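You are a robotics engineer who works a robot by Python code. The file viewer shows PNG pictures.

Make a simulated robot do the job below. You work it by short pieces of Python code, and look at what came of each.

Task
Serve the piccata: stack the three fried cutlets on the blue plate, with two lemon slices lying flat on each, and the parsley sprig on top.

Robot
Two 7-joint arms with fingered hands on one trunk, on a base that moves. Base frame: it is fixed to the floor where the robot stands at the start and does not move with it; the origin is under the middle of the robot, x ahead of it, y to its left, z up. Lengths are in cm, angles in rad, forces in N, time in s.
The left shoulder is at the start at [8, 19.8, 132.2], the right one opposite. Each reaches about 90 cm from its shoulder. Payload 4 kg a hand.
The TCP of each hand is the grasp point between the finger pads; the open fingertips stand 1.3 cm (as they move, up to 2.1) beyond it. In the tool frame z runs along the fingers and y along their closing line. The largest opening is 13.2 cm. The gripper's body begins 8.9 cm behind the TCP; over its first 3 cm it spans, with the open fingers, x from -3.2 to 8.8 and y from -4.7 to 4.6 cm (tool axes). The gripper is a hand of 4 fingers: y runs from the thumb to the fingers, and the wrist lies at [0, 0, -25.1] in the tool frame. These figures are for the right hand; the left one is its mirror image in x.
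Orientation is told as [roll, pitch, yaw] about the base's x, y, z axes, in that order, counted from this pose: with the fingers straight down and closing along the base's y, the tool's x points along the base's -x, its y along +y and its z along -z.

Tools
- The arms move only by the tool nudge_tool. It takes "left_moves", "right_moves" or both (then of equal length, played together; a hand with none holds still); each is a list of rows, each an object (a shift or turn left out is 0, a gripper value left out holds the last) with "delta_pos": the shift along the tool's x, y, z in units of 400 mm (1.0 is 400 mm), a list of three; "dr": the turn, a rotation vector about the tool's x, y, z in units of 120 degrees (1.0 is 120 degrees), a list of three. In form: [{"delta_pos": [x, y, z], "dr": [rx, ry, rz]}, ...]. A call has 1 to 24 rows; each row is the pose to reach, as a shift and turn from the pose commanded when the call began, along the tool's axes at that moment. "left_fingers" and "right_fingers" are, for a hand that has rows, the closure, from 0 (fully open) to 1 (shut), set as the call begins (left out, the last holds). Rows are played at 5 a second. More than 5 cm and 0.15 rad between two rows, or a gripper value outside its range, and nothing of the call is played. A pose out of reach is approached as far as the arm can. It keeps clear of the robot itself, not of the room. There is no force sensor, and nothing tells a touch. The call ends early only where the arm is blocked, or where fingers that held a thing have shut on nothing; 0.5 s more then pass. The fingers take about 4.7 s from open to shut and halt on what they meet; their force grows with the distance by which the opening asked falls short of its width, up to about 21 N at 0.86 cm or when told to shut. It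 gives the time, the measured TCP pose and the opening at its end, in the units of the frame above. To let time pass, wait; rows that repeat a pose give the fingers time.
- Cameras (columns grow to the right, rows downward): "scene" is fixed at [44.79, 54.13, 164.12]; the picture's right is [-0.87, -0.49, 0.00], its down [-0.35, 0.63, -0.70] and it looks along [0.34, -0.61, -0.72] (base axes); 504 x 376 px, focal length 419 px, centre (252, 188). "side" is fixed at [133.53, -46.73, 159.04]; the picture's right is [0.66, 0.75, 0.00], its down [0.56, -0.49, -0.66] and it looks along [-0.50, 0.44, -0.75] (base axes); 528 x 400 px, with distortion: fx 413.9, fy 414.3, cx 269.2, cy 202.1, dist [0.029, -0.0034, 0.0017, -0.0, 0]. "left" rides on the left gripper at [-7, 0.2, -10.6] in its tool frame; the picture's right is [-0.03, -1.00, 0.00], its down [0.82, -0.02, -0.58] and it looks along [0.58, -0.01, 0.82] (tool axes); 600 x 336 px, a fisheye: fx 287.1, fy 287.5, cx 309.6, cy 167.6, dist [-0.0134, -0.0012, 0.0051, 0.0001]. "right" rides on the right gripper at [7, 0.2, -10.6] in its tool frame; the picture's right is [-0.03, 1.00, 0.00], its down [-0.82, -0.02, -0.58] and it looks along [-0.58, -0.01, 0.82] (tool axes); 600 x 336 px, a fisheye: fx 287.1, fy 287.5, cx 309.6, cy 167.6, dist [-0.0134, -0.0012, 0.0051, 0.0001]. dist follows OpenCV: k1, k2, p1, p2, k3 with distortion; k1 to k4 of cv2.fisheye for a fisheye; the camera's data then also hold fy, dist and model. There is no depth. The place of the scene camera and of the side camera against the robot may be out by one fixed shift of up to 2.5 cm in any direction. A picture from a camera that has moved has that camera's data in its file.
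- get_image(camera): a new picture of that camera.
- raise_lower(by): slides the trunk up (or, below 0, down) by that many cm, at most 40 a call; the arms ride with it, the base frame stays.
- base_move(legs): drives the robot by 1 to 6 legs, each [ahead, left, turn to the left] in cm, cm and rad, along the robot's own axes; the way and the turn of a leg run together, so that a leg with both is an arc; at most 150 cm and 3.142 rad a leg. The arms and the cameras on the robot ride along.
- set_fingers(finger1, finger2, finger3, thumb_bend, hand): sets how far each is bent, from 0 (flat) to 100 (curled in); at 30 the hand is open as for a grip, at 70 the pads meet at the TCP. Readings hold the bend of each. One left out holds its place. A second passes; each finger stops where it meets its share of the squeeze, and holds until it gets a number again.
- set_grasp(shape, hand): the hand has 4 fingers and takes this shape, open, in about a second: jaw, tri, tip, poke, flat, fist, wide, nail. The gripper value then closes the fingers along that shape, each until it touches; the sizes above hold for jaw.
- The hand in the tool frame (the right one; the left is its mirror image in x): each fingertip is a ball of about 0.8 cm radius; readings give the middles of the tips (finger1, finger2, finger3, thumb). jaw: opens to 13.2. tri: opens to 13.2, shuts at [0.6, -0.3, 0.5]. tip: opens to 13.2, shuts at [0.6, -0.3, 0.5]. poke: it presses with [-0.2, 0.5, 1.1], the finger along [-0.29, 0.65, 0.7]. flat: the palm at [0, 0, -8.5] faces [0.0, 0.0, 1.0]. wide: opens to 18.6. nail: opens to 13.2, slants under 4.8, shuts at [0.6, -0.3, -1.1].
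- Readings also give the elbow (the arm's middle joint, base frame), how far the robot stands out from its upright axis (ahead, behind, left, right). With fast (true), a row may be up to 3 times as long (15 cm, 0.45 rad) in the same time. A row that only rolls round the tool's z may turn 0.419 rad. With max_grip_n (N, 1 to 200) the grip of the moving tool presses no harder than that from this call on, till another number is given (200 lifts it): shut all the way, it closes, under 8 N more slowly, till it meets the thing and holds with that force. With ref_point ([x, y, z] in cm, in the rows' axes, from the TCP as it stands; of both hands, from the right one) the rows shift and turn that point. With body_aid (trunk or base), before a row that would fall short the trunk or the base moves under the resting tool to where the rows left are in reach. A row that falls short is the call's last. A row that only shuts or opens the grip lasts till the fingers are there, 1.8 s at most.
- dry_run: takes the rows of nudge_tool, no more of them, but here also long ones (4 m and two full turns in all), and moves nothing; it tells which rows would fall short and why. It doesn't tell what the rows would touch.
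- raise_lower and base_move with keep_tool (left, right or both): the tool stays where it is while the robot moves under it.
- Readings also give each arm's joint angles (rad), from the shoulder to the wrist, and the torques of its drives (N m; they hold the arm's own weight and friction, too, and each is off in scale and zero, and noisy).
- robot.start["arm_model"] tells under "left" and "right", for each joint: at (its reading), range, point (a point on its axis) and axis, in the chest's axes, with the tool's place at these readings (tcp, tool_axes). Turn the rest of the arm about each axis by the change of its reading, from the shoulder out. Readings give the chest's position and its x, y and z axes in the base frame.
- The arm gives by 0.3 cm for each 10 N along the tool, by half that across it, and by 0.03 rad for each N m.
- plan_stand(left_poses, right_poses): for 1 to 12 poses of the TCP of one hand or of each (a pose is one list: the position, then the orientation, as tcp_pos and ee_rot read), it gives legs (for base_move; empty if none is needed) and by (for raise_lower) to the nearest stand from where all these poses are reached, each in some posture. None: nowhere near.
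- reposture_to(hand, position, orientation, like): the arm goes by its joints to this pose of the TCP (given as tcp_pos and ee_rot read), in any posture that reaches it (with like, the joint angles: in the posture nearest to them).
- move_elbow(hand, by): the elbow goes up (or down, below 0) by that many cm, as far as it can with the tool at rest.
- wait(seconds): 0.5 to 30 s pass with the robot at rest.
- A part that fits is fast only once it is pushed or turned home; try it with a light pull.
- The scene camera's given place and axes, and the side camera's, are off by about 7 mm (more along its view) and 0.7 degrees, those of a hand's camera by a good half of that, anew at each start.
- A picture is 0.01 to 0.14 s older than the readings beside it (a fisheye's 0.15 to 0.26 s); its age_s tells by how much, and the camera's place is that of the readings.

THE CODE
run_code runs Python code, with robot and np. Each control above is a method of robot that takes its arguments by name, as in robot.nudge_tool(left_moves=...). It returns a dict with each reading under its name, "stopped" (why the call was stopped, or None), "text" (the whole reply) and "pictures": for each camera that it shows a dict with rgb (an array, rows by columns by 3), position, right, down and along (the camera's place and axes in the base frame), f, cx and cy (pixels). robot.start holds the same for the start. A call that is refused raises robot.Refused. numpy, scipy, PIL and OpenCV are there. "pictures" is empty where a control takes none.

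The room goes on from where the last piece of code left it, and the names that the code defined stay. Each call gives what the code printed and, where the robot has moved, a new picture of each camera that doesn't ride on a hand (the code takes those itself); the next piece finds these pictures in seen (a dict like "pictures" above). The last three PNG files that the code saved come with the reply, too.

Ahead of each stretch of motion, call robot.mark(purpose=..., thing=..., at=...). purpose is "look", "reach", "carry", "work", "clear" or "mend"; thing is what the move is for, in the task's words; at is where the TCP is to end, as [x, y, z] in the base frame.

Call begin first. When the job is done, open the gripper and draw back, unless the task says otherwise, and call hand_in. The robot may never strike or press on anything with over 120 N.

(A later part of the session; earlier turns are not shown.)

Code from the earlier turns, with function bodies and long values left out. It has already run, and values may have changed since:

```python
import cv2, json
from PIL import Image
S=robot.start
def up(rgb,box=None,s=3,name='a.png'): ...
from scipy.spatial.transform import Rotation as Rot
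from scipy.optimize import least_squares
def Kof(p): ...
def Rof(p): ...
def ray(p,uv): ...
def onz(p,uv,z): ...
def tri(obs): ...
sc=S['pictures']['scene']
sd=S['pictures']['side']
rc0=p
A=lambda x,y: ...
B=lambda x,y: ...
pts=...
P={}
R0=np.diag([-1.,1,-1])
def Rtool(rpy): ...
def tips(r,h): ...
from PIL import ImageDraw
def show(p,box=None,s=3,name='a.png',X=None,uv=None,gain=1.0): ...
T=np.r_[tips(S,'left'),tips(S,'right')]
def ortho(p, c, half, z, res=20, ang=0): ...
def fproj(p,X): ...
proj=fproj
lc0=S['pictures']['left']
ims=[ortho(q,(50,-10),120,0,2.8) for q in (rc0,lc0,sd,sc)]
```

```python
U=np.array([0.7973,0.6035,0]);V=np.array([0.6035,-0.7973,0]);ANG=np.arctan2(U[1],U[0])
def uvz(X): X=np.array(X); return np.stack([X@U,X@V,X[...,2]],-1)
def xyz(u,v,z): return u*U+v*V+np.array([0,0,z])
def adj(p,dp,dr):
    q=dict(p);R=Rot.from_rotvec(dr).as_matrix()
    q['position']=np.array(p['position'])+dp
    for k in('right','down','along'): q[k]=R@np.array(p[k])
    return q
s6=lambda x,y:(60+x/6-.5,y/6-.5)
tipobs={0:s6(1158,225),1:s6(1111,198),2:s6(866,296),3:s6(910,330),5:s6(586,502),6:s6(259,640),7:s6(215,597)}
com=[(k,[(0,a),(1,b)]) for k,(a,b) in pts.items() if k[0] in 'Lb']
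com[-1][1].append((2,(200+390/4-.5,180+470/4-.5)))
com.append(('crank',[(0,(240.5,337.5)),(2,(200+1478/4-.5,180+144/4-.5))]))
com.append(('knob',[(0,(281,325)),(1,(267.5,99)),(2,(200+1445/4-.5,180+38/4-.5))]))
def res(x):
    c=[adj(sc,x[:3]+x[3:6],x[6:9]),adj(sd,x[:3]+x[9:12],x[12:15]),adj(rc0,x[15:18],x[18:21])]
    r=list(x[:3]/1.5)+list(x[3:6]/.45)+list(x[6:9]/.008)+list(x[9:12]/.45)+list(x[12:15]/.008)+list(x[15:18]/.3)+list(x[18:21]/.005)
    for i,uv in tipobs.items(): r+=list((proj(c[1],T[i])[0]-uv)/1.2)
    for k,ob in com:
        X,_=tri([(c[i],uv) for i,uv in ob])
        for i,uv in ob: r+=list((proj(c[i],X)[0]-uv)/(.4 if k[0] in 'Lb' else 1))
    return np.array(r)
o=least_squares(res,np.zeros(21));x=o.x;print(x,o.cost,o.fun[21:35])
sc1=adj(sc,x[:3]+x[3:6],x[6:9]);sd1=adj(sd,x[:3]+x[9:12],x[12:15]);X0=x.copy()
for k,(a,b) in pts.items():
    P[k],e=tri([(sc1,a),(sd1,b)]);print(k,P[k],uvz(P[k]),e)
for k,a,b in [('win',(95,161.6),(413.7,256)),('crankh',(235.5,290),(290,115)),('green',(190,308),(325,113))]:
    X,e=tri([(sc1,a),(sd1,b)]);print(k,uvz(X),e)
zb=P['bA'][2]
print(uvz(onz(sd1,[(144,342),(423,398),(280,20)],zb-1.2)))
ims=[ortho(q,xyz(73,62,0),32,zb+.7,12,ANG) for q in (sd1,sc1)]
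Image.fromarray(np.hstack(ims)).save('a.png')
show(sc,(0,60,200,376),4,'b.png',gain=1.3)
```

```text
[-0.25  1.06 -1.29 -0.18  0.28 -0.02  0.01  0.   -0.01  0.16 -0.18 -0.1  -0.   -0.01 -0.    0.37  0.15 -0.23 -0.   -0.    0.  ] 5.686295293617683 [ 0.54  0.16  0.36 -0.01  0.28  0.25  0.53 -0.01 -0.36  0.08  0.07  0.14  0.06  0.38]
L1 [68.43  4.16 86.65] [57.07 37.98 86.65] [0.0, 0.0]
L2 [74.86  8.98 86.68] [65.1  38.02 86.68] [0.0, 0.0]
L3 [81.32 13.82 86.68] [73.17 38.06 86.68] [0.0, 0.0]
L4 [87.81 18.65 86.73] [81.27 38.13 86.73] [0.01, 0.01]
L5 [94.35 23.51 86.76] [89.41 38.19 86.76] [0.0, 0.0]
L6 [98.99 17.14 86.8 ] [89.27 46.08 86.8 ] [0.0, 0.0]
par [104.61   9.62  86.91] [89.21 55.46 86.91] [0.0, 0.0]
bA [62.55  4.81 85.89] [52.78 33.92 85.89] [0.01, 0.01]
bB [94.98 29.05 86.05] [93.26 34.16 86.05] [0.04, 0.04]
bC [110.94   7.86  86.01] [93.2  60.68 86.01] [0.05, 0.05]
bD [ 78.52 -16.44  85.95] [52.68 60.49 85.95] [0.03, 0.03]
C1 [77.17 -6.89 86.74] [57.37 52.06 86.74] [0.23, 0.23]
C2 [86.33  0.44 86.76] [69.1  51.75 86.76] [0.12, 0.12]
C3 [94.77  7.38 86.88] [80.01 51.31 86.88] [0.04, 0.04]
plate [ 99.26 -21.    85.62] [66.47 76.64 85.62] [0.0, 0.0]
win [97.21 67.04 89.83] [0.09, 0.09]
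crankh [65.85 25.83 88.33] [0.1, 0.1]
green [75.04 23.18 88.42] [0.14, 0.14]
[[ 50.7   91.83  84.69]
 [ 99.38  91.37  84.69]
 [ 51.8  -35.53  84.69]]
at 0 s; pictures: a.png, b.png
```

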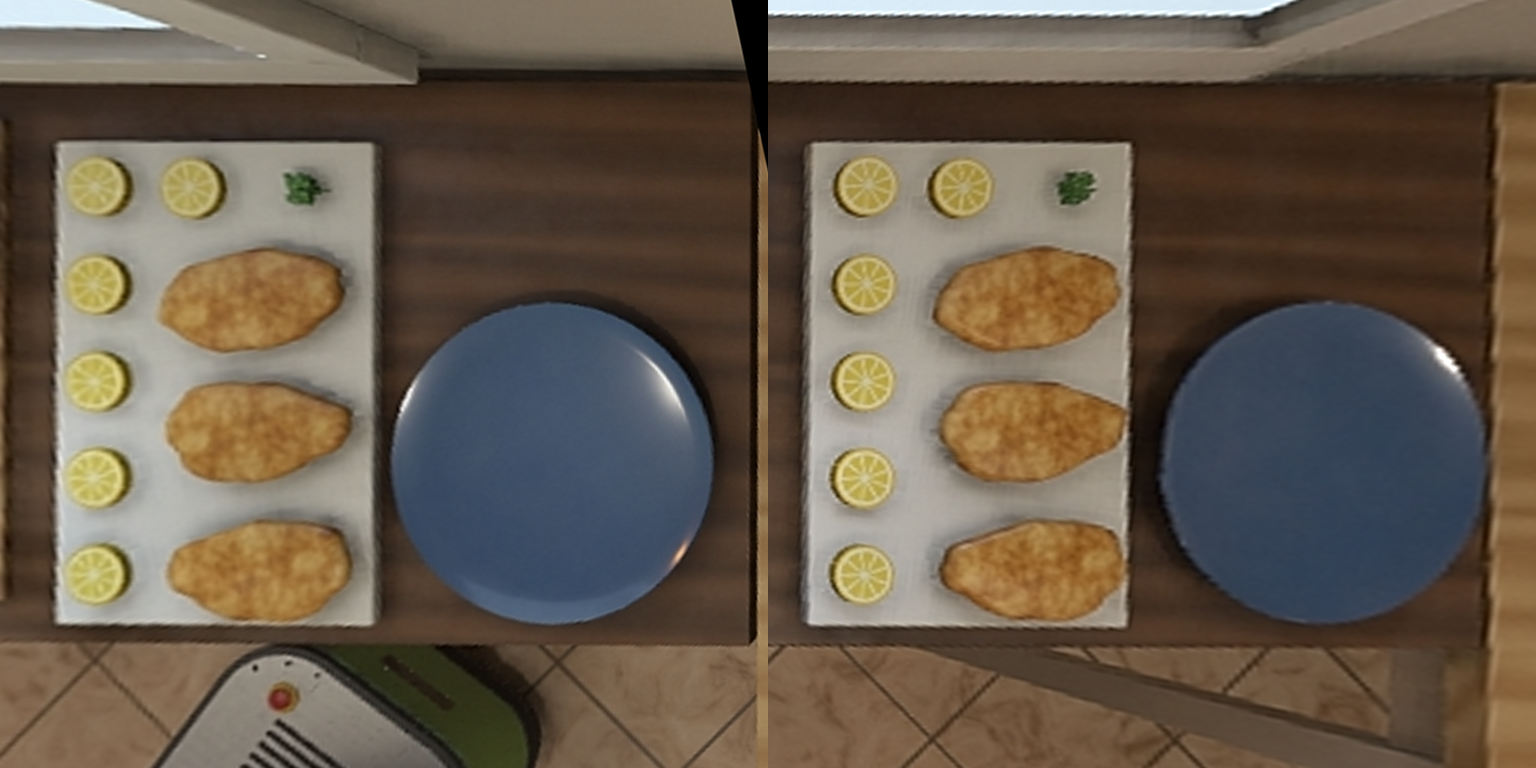

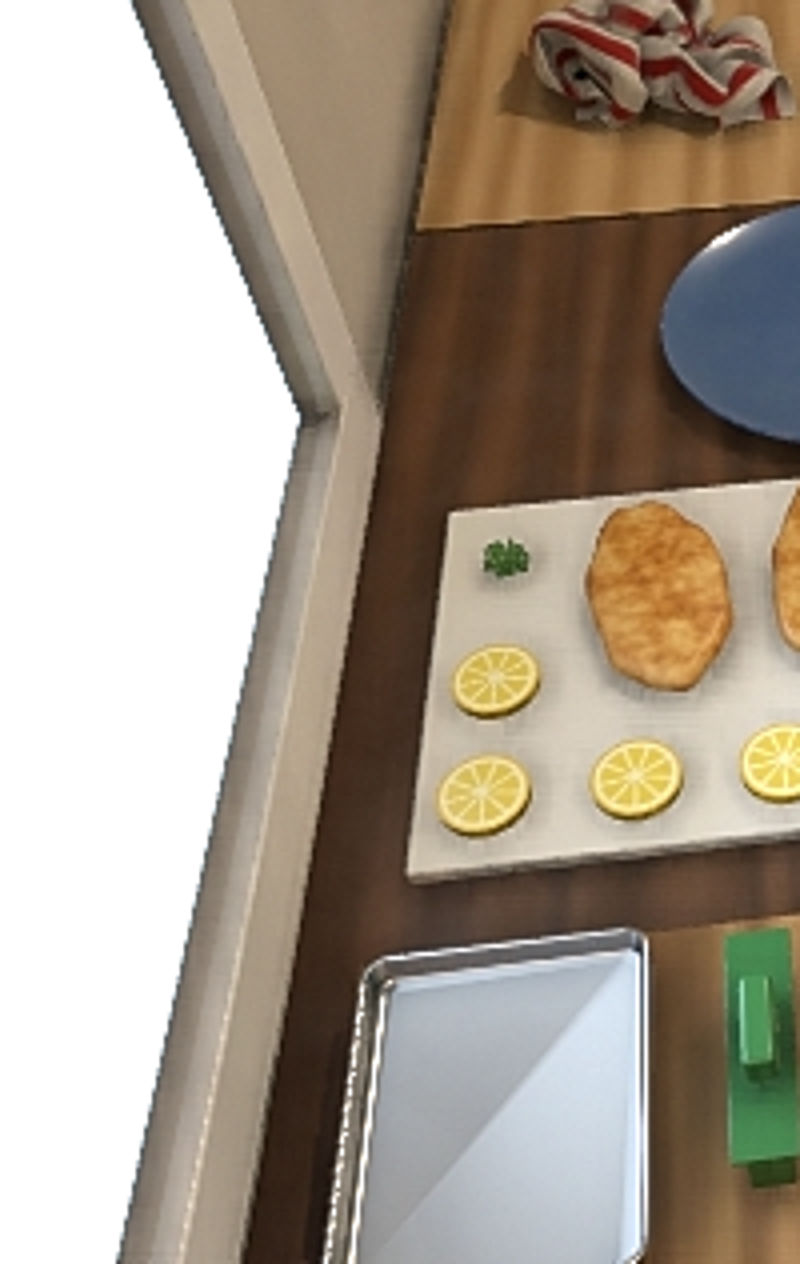

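```python
def row(p0,R0_,p,R):
    d=R0_.T@(np.array(p)-p0); rv=Rot.from_matrix(R0_.T@R).as_rotvec()
    return {'delta_pos':[float(a) for a in d/40],'dr':[float(a) for a in rv/np.radians(120)]}
def Rz(a): return Rot.from_euler('z',a).as_matrix()
def Ry_(yaw): return Rz(yaw)@R0
p0=np.array(S['right_tcp_pos']);Rr0=Rtool(S['right_ee_rot'])
def test(su,sv,dh,yaw,L):
    c=xyz(su,sv,0);h=ANG+dh
    rows=[row(p0,Rr0,Rz(-h)@(xyz(*q)-c),Ry_(yaw-h)) for q in L]
    r=robot.dry_run(right_moves=rows);print(su,sv,dh,round(yaw,2),r['text'])
L=[(57.4,52,97),(57.4,52,87.3),(57.4,52,95),(66.5,76.6,97),(66.5,76.6,86.5),(57,38,94),(57,38,87.3),(89.4,38.2,94),(89.4,38.2,87.3),(89.2,55.5,87.3),(66.5,76.6,100)]
for yaw in (ANG+np.pi/2,ANG-np.pi/2):
    test(17.5,40,.5,yaw,L)
    test(16,38,.5,yaw,L)
print(proj(sc1,[[41.4,20,123.6],[47.4,20,123.6]]))
print(robot.plan_stand(right_poses=[list(map(float,xyz(*q)))+[0,0,float(ANG-np.pi/2)] for q in L])['text'])
```

```text
17.5 40 0.5 2.22 right hand would fall short: row 1, 2, 3, 4, 5, 6 (row 1: the arm would meet the robot's body; short by 9.7 cm and 0.471 rad; another posture of the arm reaches the last pose; with body_aid the robot looks for a place from which the rows are in reach)
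right fingertips at the last pose, as now bent (base frame): [[17.9, -53.7, 99.4], [19.6, -50.5, 99.4], [32.6, -57.6, 99.4], [30.9, -60.8, 99.4]]
16 38 0.5 2.22 right hand would fall short: row 1, 2, 3, 4, 5, 6 (row 1: the arm would meet the robot's body; short by 11.9 cm and 0.541 rad; another posture of the arm reaches the last pose; with body_aid the robot looks for a place from which the rows are in reach)
right fingertips at the last pose, as now bent (base frame): [[18.3, -56.1, 99.4], [20.0, -53.0, 99.4], [33.0, -60.1, 99.4], [31.3, -63.2, 99.4]]
17.5 40 0.5 -0.92 right hand would fall short: row 1, 2, 3, 4, 5, 6 (row 1: the arm would meet the robot's body; short by 9.6 cm and 0.925 rad; another posture of the arm reaches the last pose; with body_aid the robot looks for a place from which the rows are in reach)
right fingertips at the last pose, as now bent (base frame): [[32.6, -57.6, 99.4], [30.9, -60.8, 99.4], [17.9, -53.7, 99.4], [19.6, -50.5, 99.4]]
16 38 0.5 -0.92 right hand would fall short: row 1, 2, 3, 4, 5, 6 (row 1: the arm would meet the robot's body; short by 12.0 cm and 1.065 rad; another posture of the arm reaches the last pose; with body_aid the robot looks for a place from which the rows are in reach)
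right fingertips at the last pose, as now bent (base frame): [[33.0, -60.1, 99.4], [31.3, -63.2, 99.4], [18.3, -56.1, 99.4], [20.0, -53.0, 99.4]]
[[420.43 237.54]
 [370.44 218.4 ]]
legs: [[45.0, 15.0, 0.0]]
by: 0.0
at 0 s; pictures: scene, side
```

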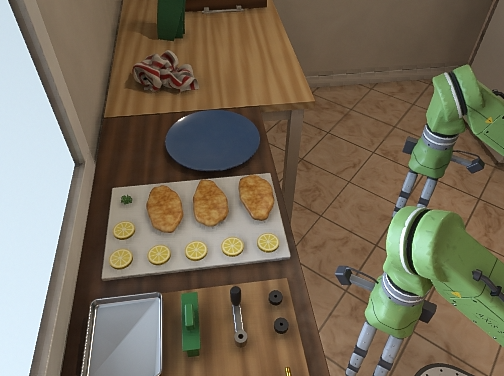

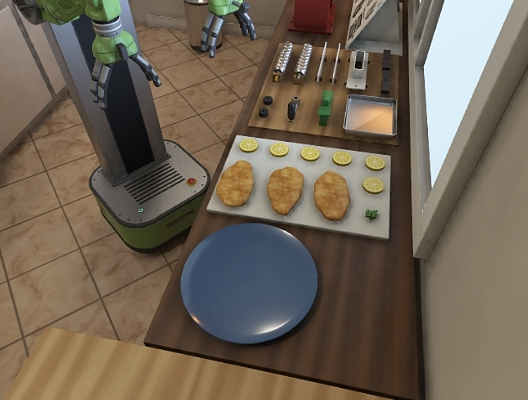

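```python
import time,re
sh=np.array([8,-19.8])
def pol(r,a,z): return np.r_[sh+r*np.array([np.cos(a),np.sin(a)]),z]
t=time.time()
for a in (0.6,0.3,0,-0.3,-0.6,-0.9):
  for z in (87.3,96):
    rs=[48,44,41,38,35,32,29,26,23]
    rows=[row(p0,Rr0,pol(48,.16,97),Ry_(0))]+[row(p0,Rr0,pol(r,a,z),Ry_(-1.57)) for r in rs]
    r=robot.dry_run(right_moves=rows);tx=r['text'].split('\n')[0]
    m=re.search(r'row (\d+)',tx)
    print(a,z,rs[int(m.group(1))-2] if m else None,tx[:150])
for z in (87.3,94):
    rs=[52,55,57,58,59,60,61,62,63]
    rows=[row(p0,Rr0,pol(r,0,z),Ry_(-1.57)) for r in rs]
    print(robot.dry_run(right_moves=rows)['text'].split('\n')[0])
print(time.time()-t)
```

```text
0.6 87.3 None every row is in reach
0.6 96 None every row is in reach
0.3 87.3 None every row is in reach
0.3 96 None every row is in reach
0 87.3 None every row is in reach
0 96 None every row is in reach
-0.3 87.3 None every row is in reach
-0.3 96 32 right hand would fall short: row 7, 8, 9, 10 (row 7: the arm would meet the robot's body; short by 0.8 cm and 0.0 rad; the last pose is in reach with 
-0.6 87.3 23 right hand would fall short: row 10 (row 10: the arm would meet the robot's body; short by 1.7 cm and 0.0 rad; another posture of the arm reaches the 
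-0.6 96 32 right hand would fall short: row 7, 8, 9, 10 (row 7: the arm would meet the robot's body; short by 0.8 cm and 0.0 rad; the last pose is in reach with 
-0.9 87.3 None every row is in reach
-0.9 96 29 right hand would fall short: row 8, 9, 10 (row 8: the arm would meet the robot's body; short by 0.9 cm and 0.0 rad; the last pose is in reach with the
right hand would fall short: row 9 (row 9: the arm is stretched; short by 1.0 cm and 0.0 rad; the last pose is in reach with the trunk moved by -5.0 cm; with body_aid the robot looks for a place from which the rows are in reach)
every row is in reach
5.567684173583984
at 0 s; pictures: scene, side
```

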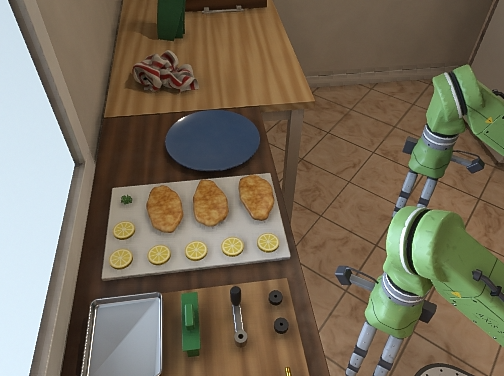

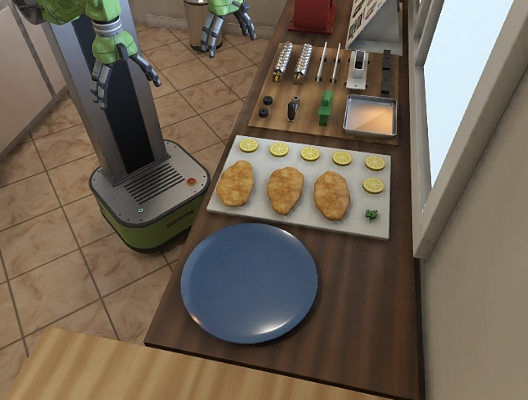

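```python
c=xyz(9.9,31.0,0);h=ANG+.35
leg=(Rz(-h/2)@c)[:2]/(np.sin(h/2)/(h/2))
at=c+Rz(h)@p0
print(leg,h,at)
robot.mark(purpose='reach',thing='first cutlet',at=[float(a) for a in at])
r=robot.base_move(legs=[[float(leg[0]),float(leg[1]),float(h)]])
print(r['text'])
LOG=[]
def snap(r,tag):
    d={'tag':tag,'r':{k:v for k,v in r.items() if k!='pictures'}}
    for cam in('right','side','scene'): d[cam]=robot.get_image(camera=cam)['pictures'][cam]
    LOG.append(d);return d
d=snap(r,'stand1');show(d['right'],None,2,'a.png',[P[k] for k in P])
```

```text
[ 15.01 -30.43] 0.9979213452207238 [62.01 10.66 98.67]
time: 3.1
left_tcp_pos: [31.57, 27.04, 98.71]
left_ee_rot: [-0.002, -0.001, 1.004]
left_width: 13.2
left_shape: jaw
left_bend: [30.0, 30.0, 30.0, 30.0]
left_fingertips: [[-1.85, 7.39, 0.53], [1.83, 7.36, 0.49], [1.84, -7.43, 0.42], [-1.8, -7.46, 0.49]]
left_joint angles: [0.007, -0.724, 1.663, 1.124, 1.847, 2.861, -2.873]
left_joint torques: [-0.16, 7.3, 12.27, 5.15, -0.09, -0.19, 0.04]
left_elbow: [16.39, 2.46, 112.53]
right_tcp_pos: [61.34, 10.89, 98.67]
right_ee_rot: [-0.002, 0.001, 1.003]
right_width: 13.2
right_shape: jaw
right_bend: [30.0, 30.0, 30.0, 30.0]
right_fingertips: [[1.73, 7.48, 0.49], [-1.76, 7.32, 0.51], [-1.78, -7.4, 0.58], [1.81, -7.48, 0.52]]
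right_joint angles: [-0.164, -0.557, 1.609, 1.009, 1.847, 2.861, 0.44]
right_joint torques: [2.44, 8.09, 10.27, 6.18, 0.08, -0.33, 0.09]
right_elbow: [50.15, -15.33, 112.75]
trunk travel left (down, up): [-73.1, 10.9]
robot x, y, heading: [26.24, -18.72, 1.001]
stands out: [50.7, 27.5, 28.4, 27.5]
chest position: [26.31, -18.37, 132.1]
chest axes: [[0.5377, 0.8431, -0.0008], [-0.8431, 0.5377, -0.0009], [-0.0003, 0.0011, 1.0]]
at 3 s; pictures: scene, side, a.png
```

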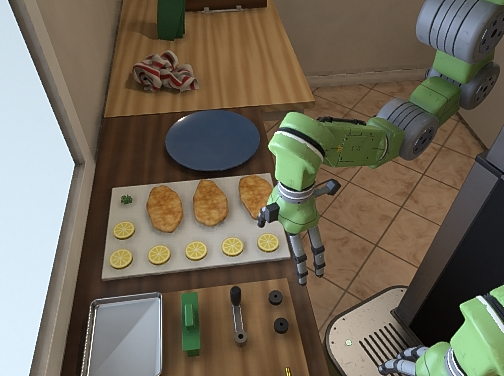

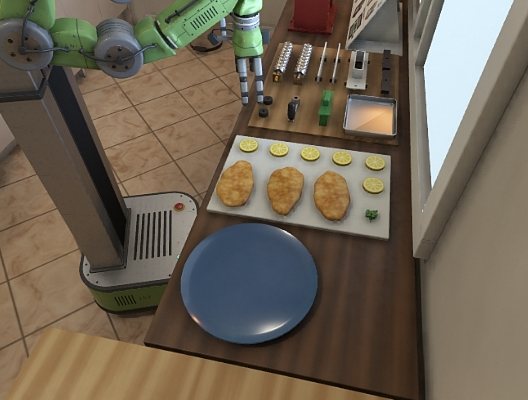

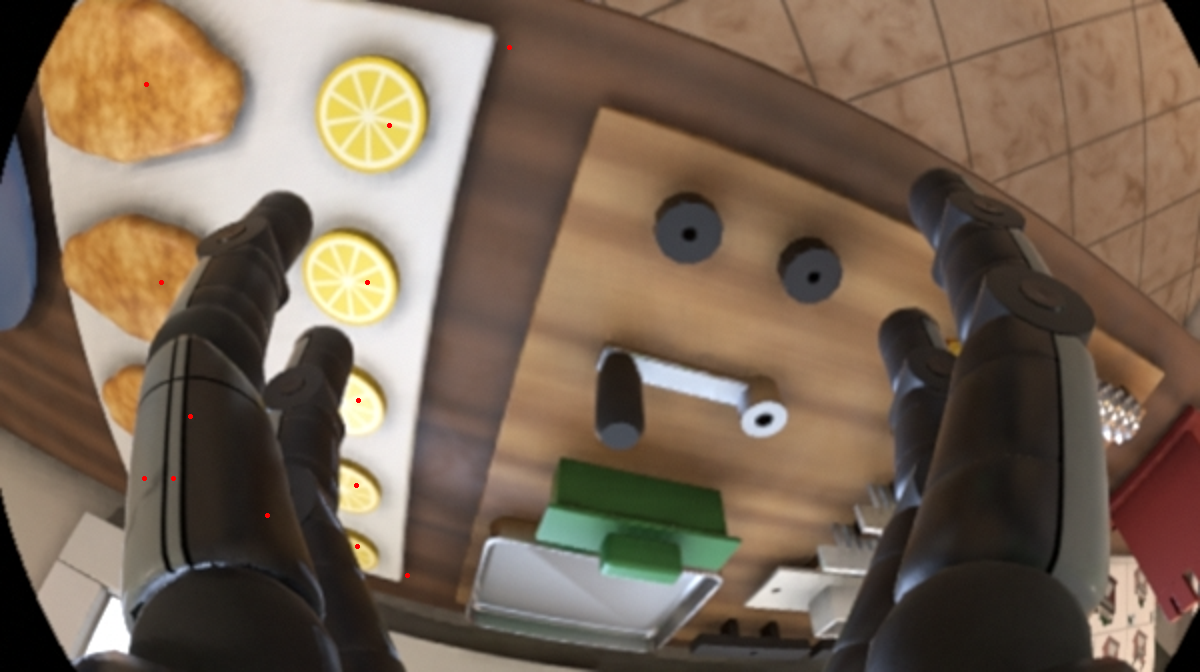

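```python
from scipy.spatial.transform import Slerp
CMD={'p':np.array(r['right_tcp_pos'],float),'R':Rtool(r['right_ee_rot'])}
YAW=ANG-np.pi/2
def curve(W,it=4):
    W=np.array(W,float)
    for _ in range(it):
        if len(W)<3: break
        Q=[W[0]]
        for i in range(len(W)-1):
            a,b=W[i],W[i+1]
            if i>0: Q.append(.75*a+.25*b)
            if i<len(W)-2: Q.append(.25*a+.75*b)
        Q.append(W[-1]);W=np.array(Q)
    return W
def plan(W,R=None,vmax=4.2,v0=1.0,v1=0.8,acc=1.0,rot=(0,1),nmin=1):
    C=curve([CMD['p']]+list(W));s=np.r_[0,np.cumsum(np.linalg.norm(np.diff(C,axis=0),axis=1))];Ls=s[-1]
    if R is None: R=CMD['R']
    if np.isscalar(R): R=Ry_(R)
    ang=Rot.from_matrix(CMD['R'].T@R).magnitude()
    n=max(nmin,int(np.ceil(ang/.125/(rot[1]-rot[0]))))
    while True:
        i=np.arange(n);st=np.minimum(np.minimum(v0+acc*i,v1+acc*(n-1-i)),vmax)
        if st.sum()>=Ls: break
        n+=1
    ss=np.cumsum(st)/st.sum()*Ls
    Ps=np.stack([np.interp(ss,s,C[:,k]) for k in range(3)],1)
    f=np.clip(((np.arange(n)+1)/n-rot[0])/(rot[1]-rot[0]),0,1);f=.7*f+.3*(3*f*f-2*f**3)
    Rs=Slerp([0,1],Rot.from_matrix([CMD['R'],R]))(np.clip(f,0,1)).as_matrix()
    return Ps,Rs
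def brief(r):
    print('t',r['time'],'stop',r['stopped'],'uvz',uvz(np.array(r['right_tcp_pos'])),'cmd',uvz(CMD['p']),'rot',r['right_ee_rot'],'w',r['right_width'],'bend',r['right_bend'])
    print('  tips',r['right_fingertips'],'\n  q',r['right_joint angles'],'tau',r['right_joint torques'])
def go(W,R=None,fingers=None,grip=None,dry=False,**kw):
    global last
    Ps,Rs=plan(W,R,**kw);rows=[row(CMD['p'],CMD['R'],a,b) for a,b in zip(Ps,Rs)]
    if dry:
        print(len(rows),uvz(Ps));print(robot.dry_run(right_moves=rows)['text']);return
    k={}
    if fingers is not None:k['right_fingers']=float(fingers)
    if grip is not None:k['max_grip_n']=float(grip)
    r=robot.nudge_tool(right_moves=rows,**k);CMD['p']=Ps[-1];CMD['R']=Rs[-1];last=r
    brief(r)
    if r['stopped']: print(r['text']);raise RuntimeError('stopped')
    return r
def mark(pu,th,at): robot.mark(purpose=pu,thing=th,at=[round(float(a),2) for a in at])
W=[xyz(57,40,99),xyz(57.2,50,94)]
go(W,YAW,dry=True)
mark('reach','first cutlet',xyz(57.3,52.5,87.6))
r=go(W,YAW,fingers=0.22)
d=snap(r,'preC1');show(d['right'],None,2,'a.png',[P[k] for k in P]+list(tips(r,'right')))
```

```text
16 [[55.53 28.76 98.68]
 [55.64 29.61 98.71]
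 [55.81 30.89 98.74]
 [56.03 32.6  98.78]
 [56.26 34.39 98.8 ]
 [56.47 36.18 98.77]
 [56.67 37.97 98.63]
 [56.83 39.74 98.34]
 [56.94 41.48 97.88]
 [57.03 43.18 97.27]
 [57.08 44.83 96.54]
 [57.12 46.46 95.76]
 [57.15 47.92 95.04]
 [57.17 49.   94.5 ]
 [57.19 49.69 94.15]
 [57.19 49.99 94.  ]]
right hand would fall short: row 8, 9, 10, 11, 12, 13, 14, 15, 16 (row 8: the arm would meet the robot's body; short by 1.1 cm and 0.087 rad; another posture of the arm reaches the last pose; with body_aid the robot looks for a place from which the rows are in reach)
right fingertips at the last pose, as now bent (base frame): [[80.7, 0.5, 93.5], [82.9, -2.4, 93.5], [71.1, -11.3, 93.5], [68.9, -8.4, 93.5]]
t 5.8 stop None uvz [56.71 38.75 98.65] cmd [57.19 49.99 94.  ] rot [0.002, 0.0, 0.134] w 10.14 bend [39.0, 39.0, 39.0, 40.0]
  tips [[1.78, 5.91, 0.46], [-1.79, 5.89, 0.5], [-1.79, -5.86, 0.48], [1.8, -6.02, 0.59]] 
  q [0.124, -0.71, 1.655, 1.124, 1.831, 2.88, 1.002] tau [2.5, 6.07, 10.64, 6.34, 0.14, -0.2, 0.09]
at 6 s; pictures: scene, side, a.png
```

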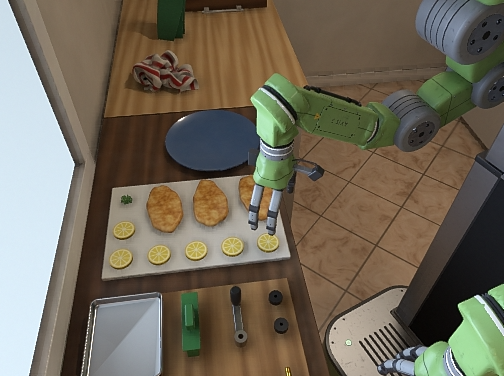

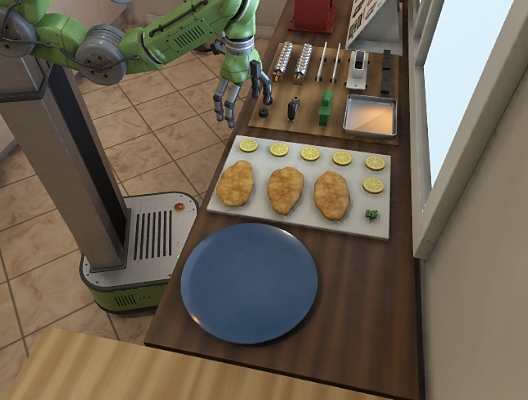

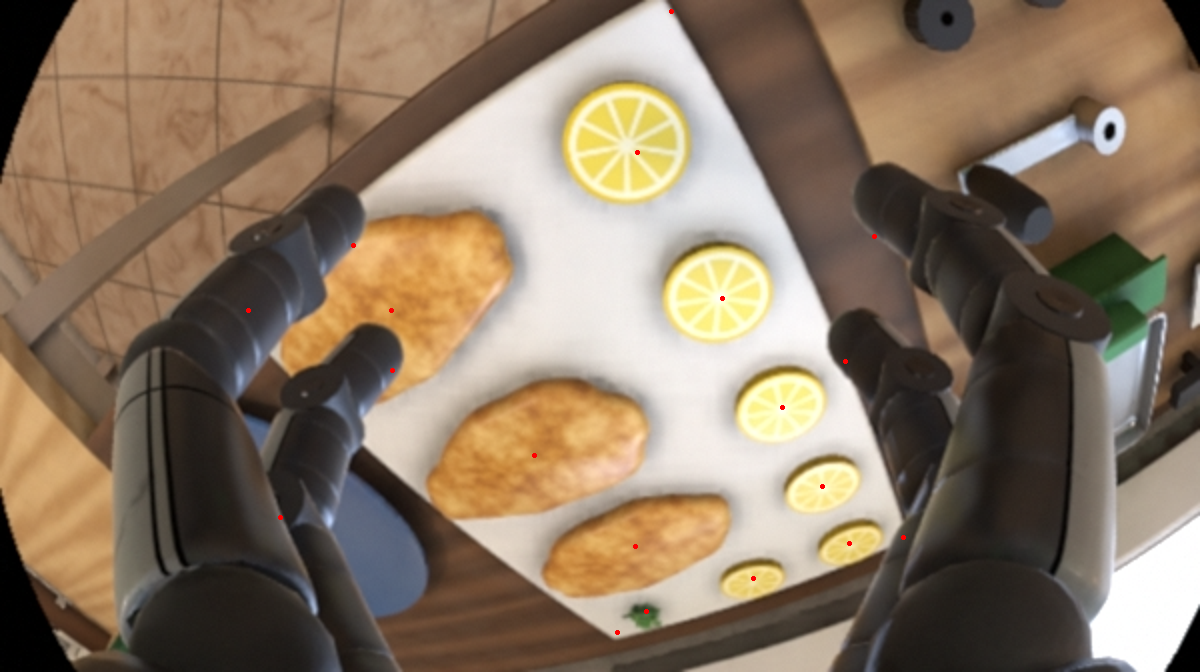

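```python
print(r['text'][:600]);print(r['text'][-500:])
print(robot.dry_run(right_moves=[{'delta_pos':[0,0,0]}])['text']);print(tips(r,'right'))
def sync(r): CMD['p']=np.array(r['right_tcp_pos'],float);CMD['R']=Rtool(r['right_ee_rot'])
sync(r)
for W in ([xyz(57.3,50,93)],[xyz(59,43,94),xyz(57.3,50,93)],[xyz(59,43,93),xyz(57.3,51,91)]):
    go(W,YAW,dry=True)
def chk(L,yaw=None):
    rows=[row(CMD['p'],CMD['R'],xyz(*q),Ry_(YAW if yaw is None else yaw)) for q in L];print(robot.dry_run(right_moves=rows)['text'].split('\n')[0])
chk([(59,43,94),(57.3,52,87.5),(57.3,52,92),(60,62,93),(66.5,76,93),(66.5,76,87),(66.5,76,95),(62,55,95),(57,38,93),(57,38,87.3),(81,38,93),(81,38,87.3)])
T1=tips(LOG[0]['r'],'right');T2=tips(LOG[1]['r'],'right')
def around(p,X,h=30): u=proj(p,X).mean(0);return (int(u[0]-h),int(u[1]-h),int(u[0]-h)+2*h,int(u[1]-h)+2*h)
def withimg(c,p): q=dict(c);q['rgb']=p['rgb'];return q
ims=[];BX=[]
for dd,TT in ((LOG[0],T1),(LOG[1],T2)):
    for c,n in((sc1,'scene'),(sd1,'side')):
        b=around(c,TT);BX.append(b);ims.append(np.asarray(show(withimg(c,dd[n]),b,10,None,TT,gain=1.4)))
print(BX)
Image.fromarray(np.vstack([np.hstack(ims[:2]),np.hstack(ims[2:])])).save('a.png')
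```

```text
time: 5.8
left_tcp_pos: [31.72, 27.07, 98.61]
left_ee_rot: [0.0, 0.001, 1.004]
left_width: 13.2
left_shape: jaw
left_bend: [30.0, 30.0, 30.0, 30.0]
left_fingertips: [[-1.85, 7.39, 0.53], [1.83, 7.36, 0.49], [1.84, -7.43, 0.42], [-1.8, -7.46, 0.49]]
left_joint angles: [0.007, -0.723, 1.663, 1.122, 1.847, 2.861, -2.873]
left_joint torques: [-0.16, 7.32, 12.52, 5.55, -0.16, -0.08, 0.02]
left_elbow: [16.39, 2.46, 112.53]
right_tcp_pos: [68.61, 3.33, 98.65]
right_ee_rot: [0.002, 0.0, 0.134]
right_width: 10.14
right_shape: jaw
right_bend: [39.0, 39.0, 39.0, 40.0]
right_fingertips: [[1.78, 5.91, 0.46
0.09]
right_elbow: [50.32, -18.89, 112.68]
right hand out of reach, approached as far as the arm can: row 8 (row 8: the arm would meet the robot's body; short by 1.3 cm and 0.087 rad)
right joints allow a turn about the tool's z of: [1.92, -4.014]
trunk travel left (down, up): [-73.1, 10.9]
robot x, y, heading: [26.24, -18.73, 1.001]
stands out: [50.8, 27.5, 28.3, 30.8]
chest position: [26.54, -18.45, 132.17]
chest axes: [[0.5378, 0.843, -0.0013], [-0.843, 0.5378, 0.0001], [0.0008, 0.0011, 1.0]]
every row is in reach
right fingertips at the last pose, as now bent (base frame): [[66.1, 9.1, 98.1], [69.7, 9.6, 98.1], [71.2, -2.1, 98.1], [67.7, -2.7, 98.1]]
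[[66.06  8.95 98.2 ]
 [69.6   9.41 98.16]
 [71.17 -2.24 98.16]
 [67.63 -2.88 98.05]]
9 [[56.74 39.23 98.41]
 [56.79 40.19 97.93]
 [56.86 41.63 97.2 ]
 [56.96 43.56 96.24]
 [57.07 45.57 95.22]
 [57.16 47.4  94.3 ]
 [57.23 48.75 93.63]
 [57.27 49.61 93.19]
 [57.29 49.99 93.  ]]
right hand would fall short: row 1, 2, 3, 4, 5, 6, 7, 8, 9 (row 1: the arm would meet the robot's body; short by 0.4 cm and 0.07 rad; another posture of the arm reaches the last pose; with body_aid the robot looks for a place from which the rows are in reach)
right fingertips at the last pose, as now bent (base frame): [[79.5, -0.1, 92.5], [81.7, -3.0, 92.5], [72.3, -10.1, 92.5], [70.0, -7.3, 92.5]]
9 [[56.91 39.12 98.25]
 [57.3  39.85 97.45]
 [57.87 40.97 96.26]
 [58.42 42.69 94.83]
 [58.41 44.89 93.88]
 [58.01 47.   93.44]
 [57.64 48.55 93.21]
 [57.4  49.55 93.06]
 [57.29 49.99 93.  ]]
right hand would fall short: row 1, 2, 3, 4, 5, 6, 7, 8, 9 (row 1: the arm would meet the robot's body; short by 0.4 cm and 0.07 rad; another posture of the arm reaches the last pose; with body_aid the robot looks for a place from which the rows are in reach)
right fingertips at the last pose, as now bent (base frame): [[79.5, -0.1, 92.5], [81.7, -3.0, 92.5], [72.3, -10.1, 92.5], [70.0, -7.3, 92.5]]
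9 [[56.91 39.13 98.15]
 [57.32 39.88 97.15]
 [57.9  41.04 95.67]
 [58.44 42.86 93.87]
 [58.4  45.28 92.58]
 [58.   47.63 91.85]
 [57.64 49.37 91.41]
 [57.4  50.5  91.12]
 [57.29 50.99 91.  ]]
right hand would fall short: row 1, 2, 3, 4, 5, 6, 7, 8, 9 (row 1: the arm would meet the robot's body; short by 0.5 cm and 0.07 rad; another posture of the arm reaches the last pose; with body_aid the robot looks for a place from which the rows are in reach)
right fingertips at the last pose, as now bent (base frame): [[80.1, -0.9, 90.5], [82.3, -3.8, 90.5], [72.9, -10.9, 90.5], [70.7, -8.1, 90.5]]
right hand would fall short: row 1, 2, 3, 4, 5, 6, 7, 8, 9 (row 1: the arm would meet the robot's body; short by 6.6 cm and 1.047 rad; another posture of the arm reaches the last pose; with body_aid the robot looks for a place from which the rows are in reach)
[(257, 216, 317, 276), (219, 54, 279, 114), (239, 175, 299, 235), (213, 79, 273, 139)]
at 6 s; pictures: scene, side, a.png
```

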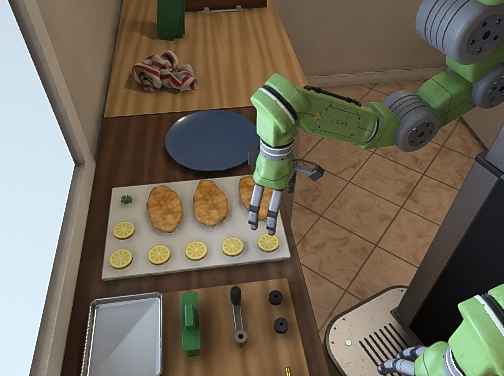

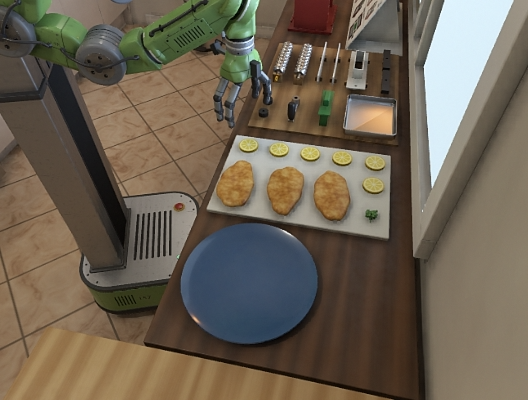

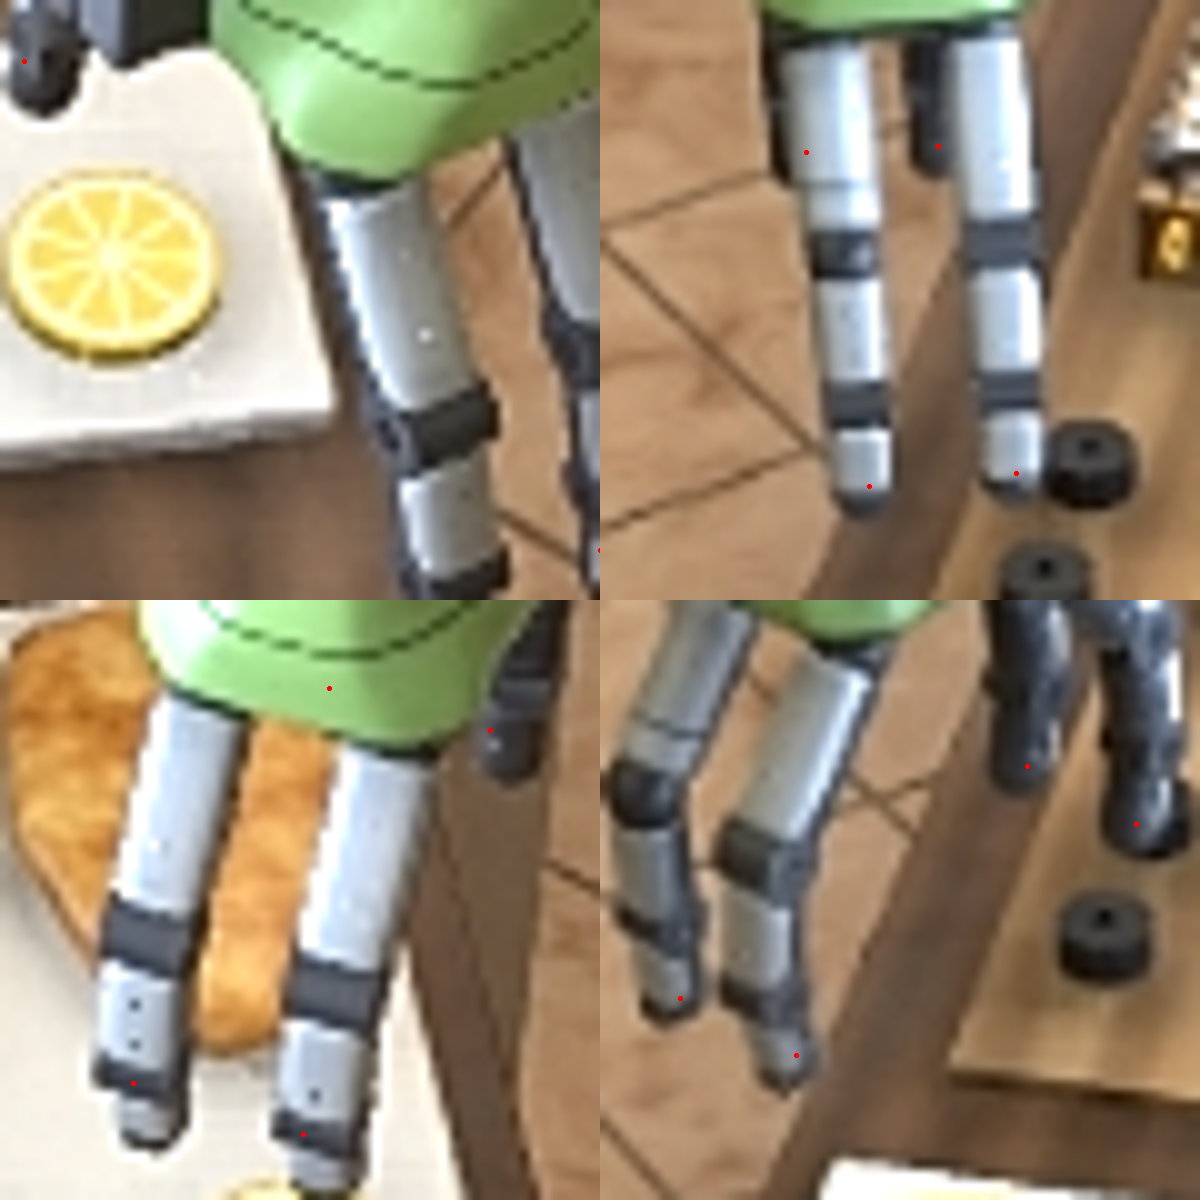

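```python
def dry(W,R=None,**kw):
    Ps,Rs=plan(W,R,**kw);rows=[row(CMD['p'],CMD['R'],a,b) for a,b in zip(Ps,Rs)]
    return robot.dry_run(right_moves=rows)['text'].split('\n')[0]
for W in ([xyz(58,38.7,94),xyz(57.3,50,93)],[xyz(60,39,94),xyz(57.3,50,93)],[xyz(61,39,92),xyz(57.3,51,91)],[xyz(56.7,38.7,93)],[xyz(62,38.7,98)]):
    print(dry(W,YAW))
chk([(58,38.7,93),(57.3,52,92),(57.3,52,87.5),(57.3,52,92),(60,62,93),(66.5,76,93),(66.5,76,87),(66.5,76,95),(62,55,95),(57,38,93),(57,38,87.3),(81,38,93),(81,38,87.3)])
ims=[]
for q in (sc1,sd1,LOG[0]['right'],LOG[1]['right']):
    ims.append(np.hstack([ortho(q,P['L%d'%i],4,86.7,25,ANG) for i in range(1,7)]))
Image.fromarray(np.vstack(ims)).save('a.png')
```

```text
every row is in reach
every row is in reach
every row is in reach
every row is in reach
every row is in reach
every row is in reach
at 6 s; pictures: scene, side, a.png
```

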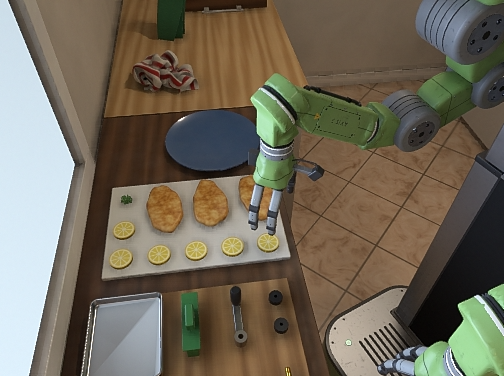

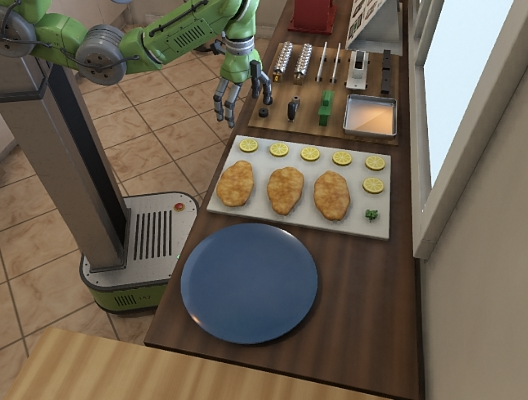

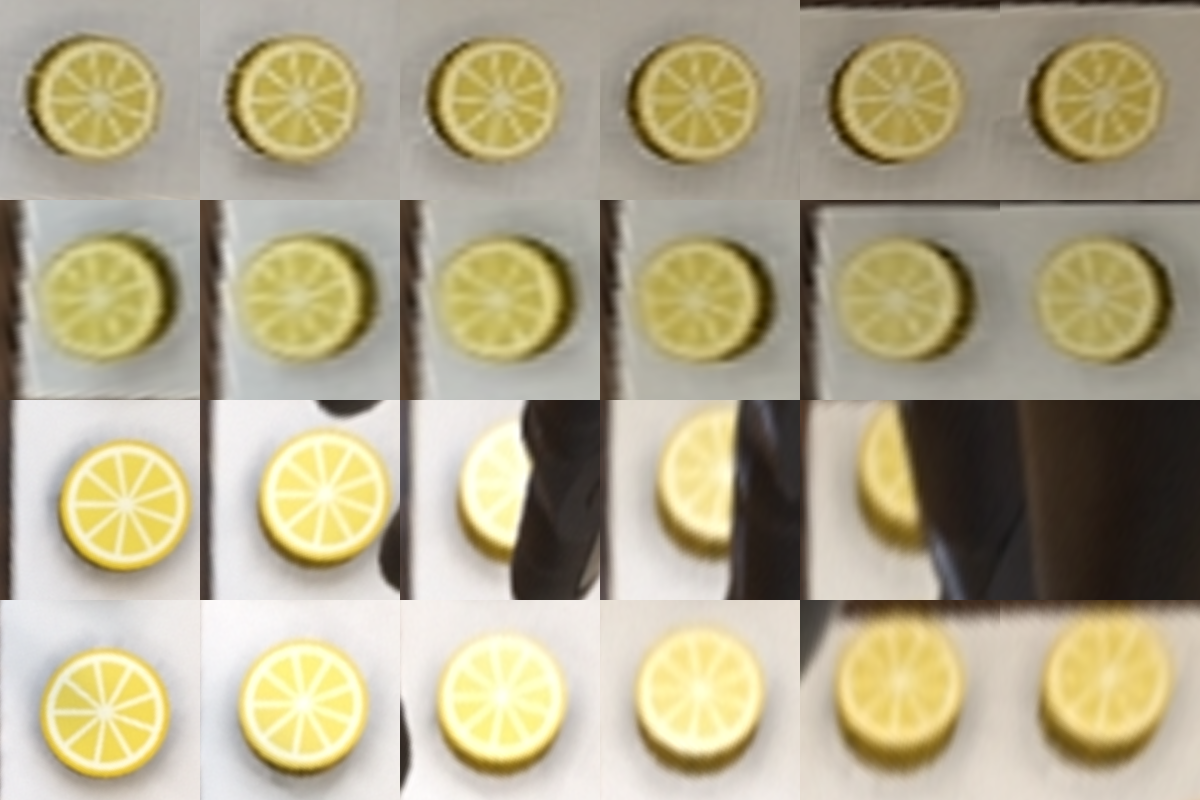

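```python
def go(W,R=None,fingers=None,grip=None,**kw):
    global last
    Ps,Rs=plan(W,R,**kw);rows=[row(CMD['p'],CMD['R'],a,b) for a,b in zip(Ps,Rs)]
    tx=robot.dry_run(right_moves=rows)['text']
    if not tx.startswith('every row'): raise RuntimeError(tx)
    k={}
    if fingers is not None:k['right_fingers']=float(fingers)
    if grip is not None:k['max_grip_n']=float(grip)
    r=robot.nudge_tool(right_moves=rows,**k);CMD['p']=Ps[-1];CMD['R']=Rs[-1];last=r
    brief(r)
    ex=[l for l in r['text'].split('\n') if not re.match(r'(time|left_|right_|trunk|robot x|stands|chest|right joints allow|at \d)',l)]
    if ex: print(ex)
    if r['stopped'] or 'out of reach' in r['text']: sync(r);raise RuntimeError('stopped')
    return r
mark('reach','first cutlet',xyz(57.3,52.5,87.6))
r=go([xyz(58,38.7,94),xyz(57.3,50,93)],YAW)
d=snap(r,'preC1b');show(d['right'],None,2,'a.png',[P[k] for k in P]+list(tips(r,'right')))
def fixedviews(d,X,h=40,s=8,name='b.png',cams=None,gain=1.3):
    ims=[]
    for c,n in zip(cams or (sc1,sd1),('scene','side')):
        b=around(c,X,h);print(n,b);ims.append(np.asarray(show(withimg(c,d[n]),b,s,None,X,gain=gain)))
    Image.fromarray(np.hstack(ims)).save(name)
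fixedviews(d,tips(r,'right'))
```

```text
t 8.1 stop None uvz [57.25 49.77 93.07] cmd [57.29 49.99 93.  ] rot [-0.004, 0.0, -0.928] w 10.14 bend [39.0, 39.0, 39.0, 40.0]
  tips [[1.78, 5.91, 0.46], [-1.79, 5.89, 0.5], [-1.79, -5.86, 0.48], [1.8, -6.02, 0.59]] 
  q [0.461, -0.661, 1.421, 1.225, 2.054, 2.628, 1.953] tau [2.01, 6.24, 10.07, 6.47, 0.03, -0.09, 0.1]
scene (218, 145, 298, 225)
side (196, 118, 276, 198)
at 8 s; pictures: scene, side, a.png, b.png
```

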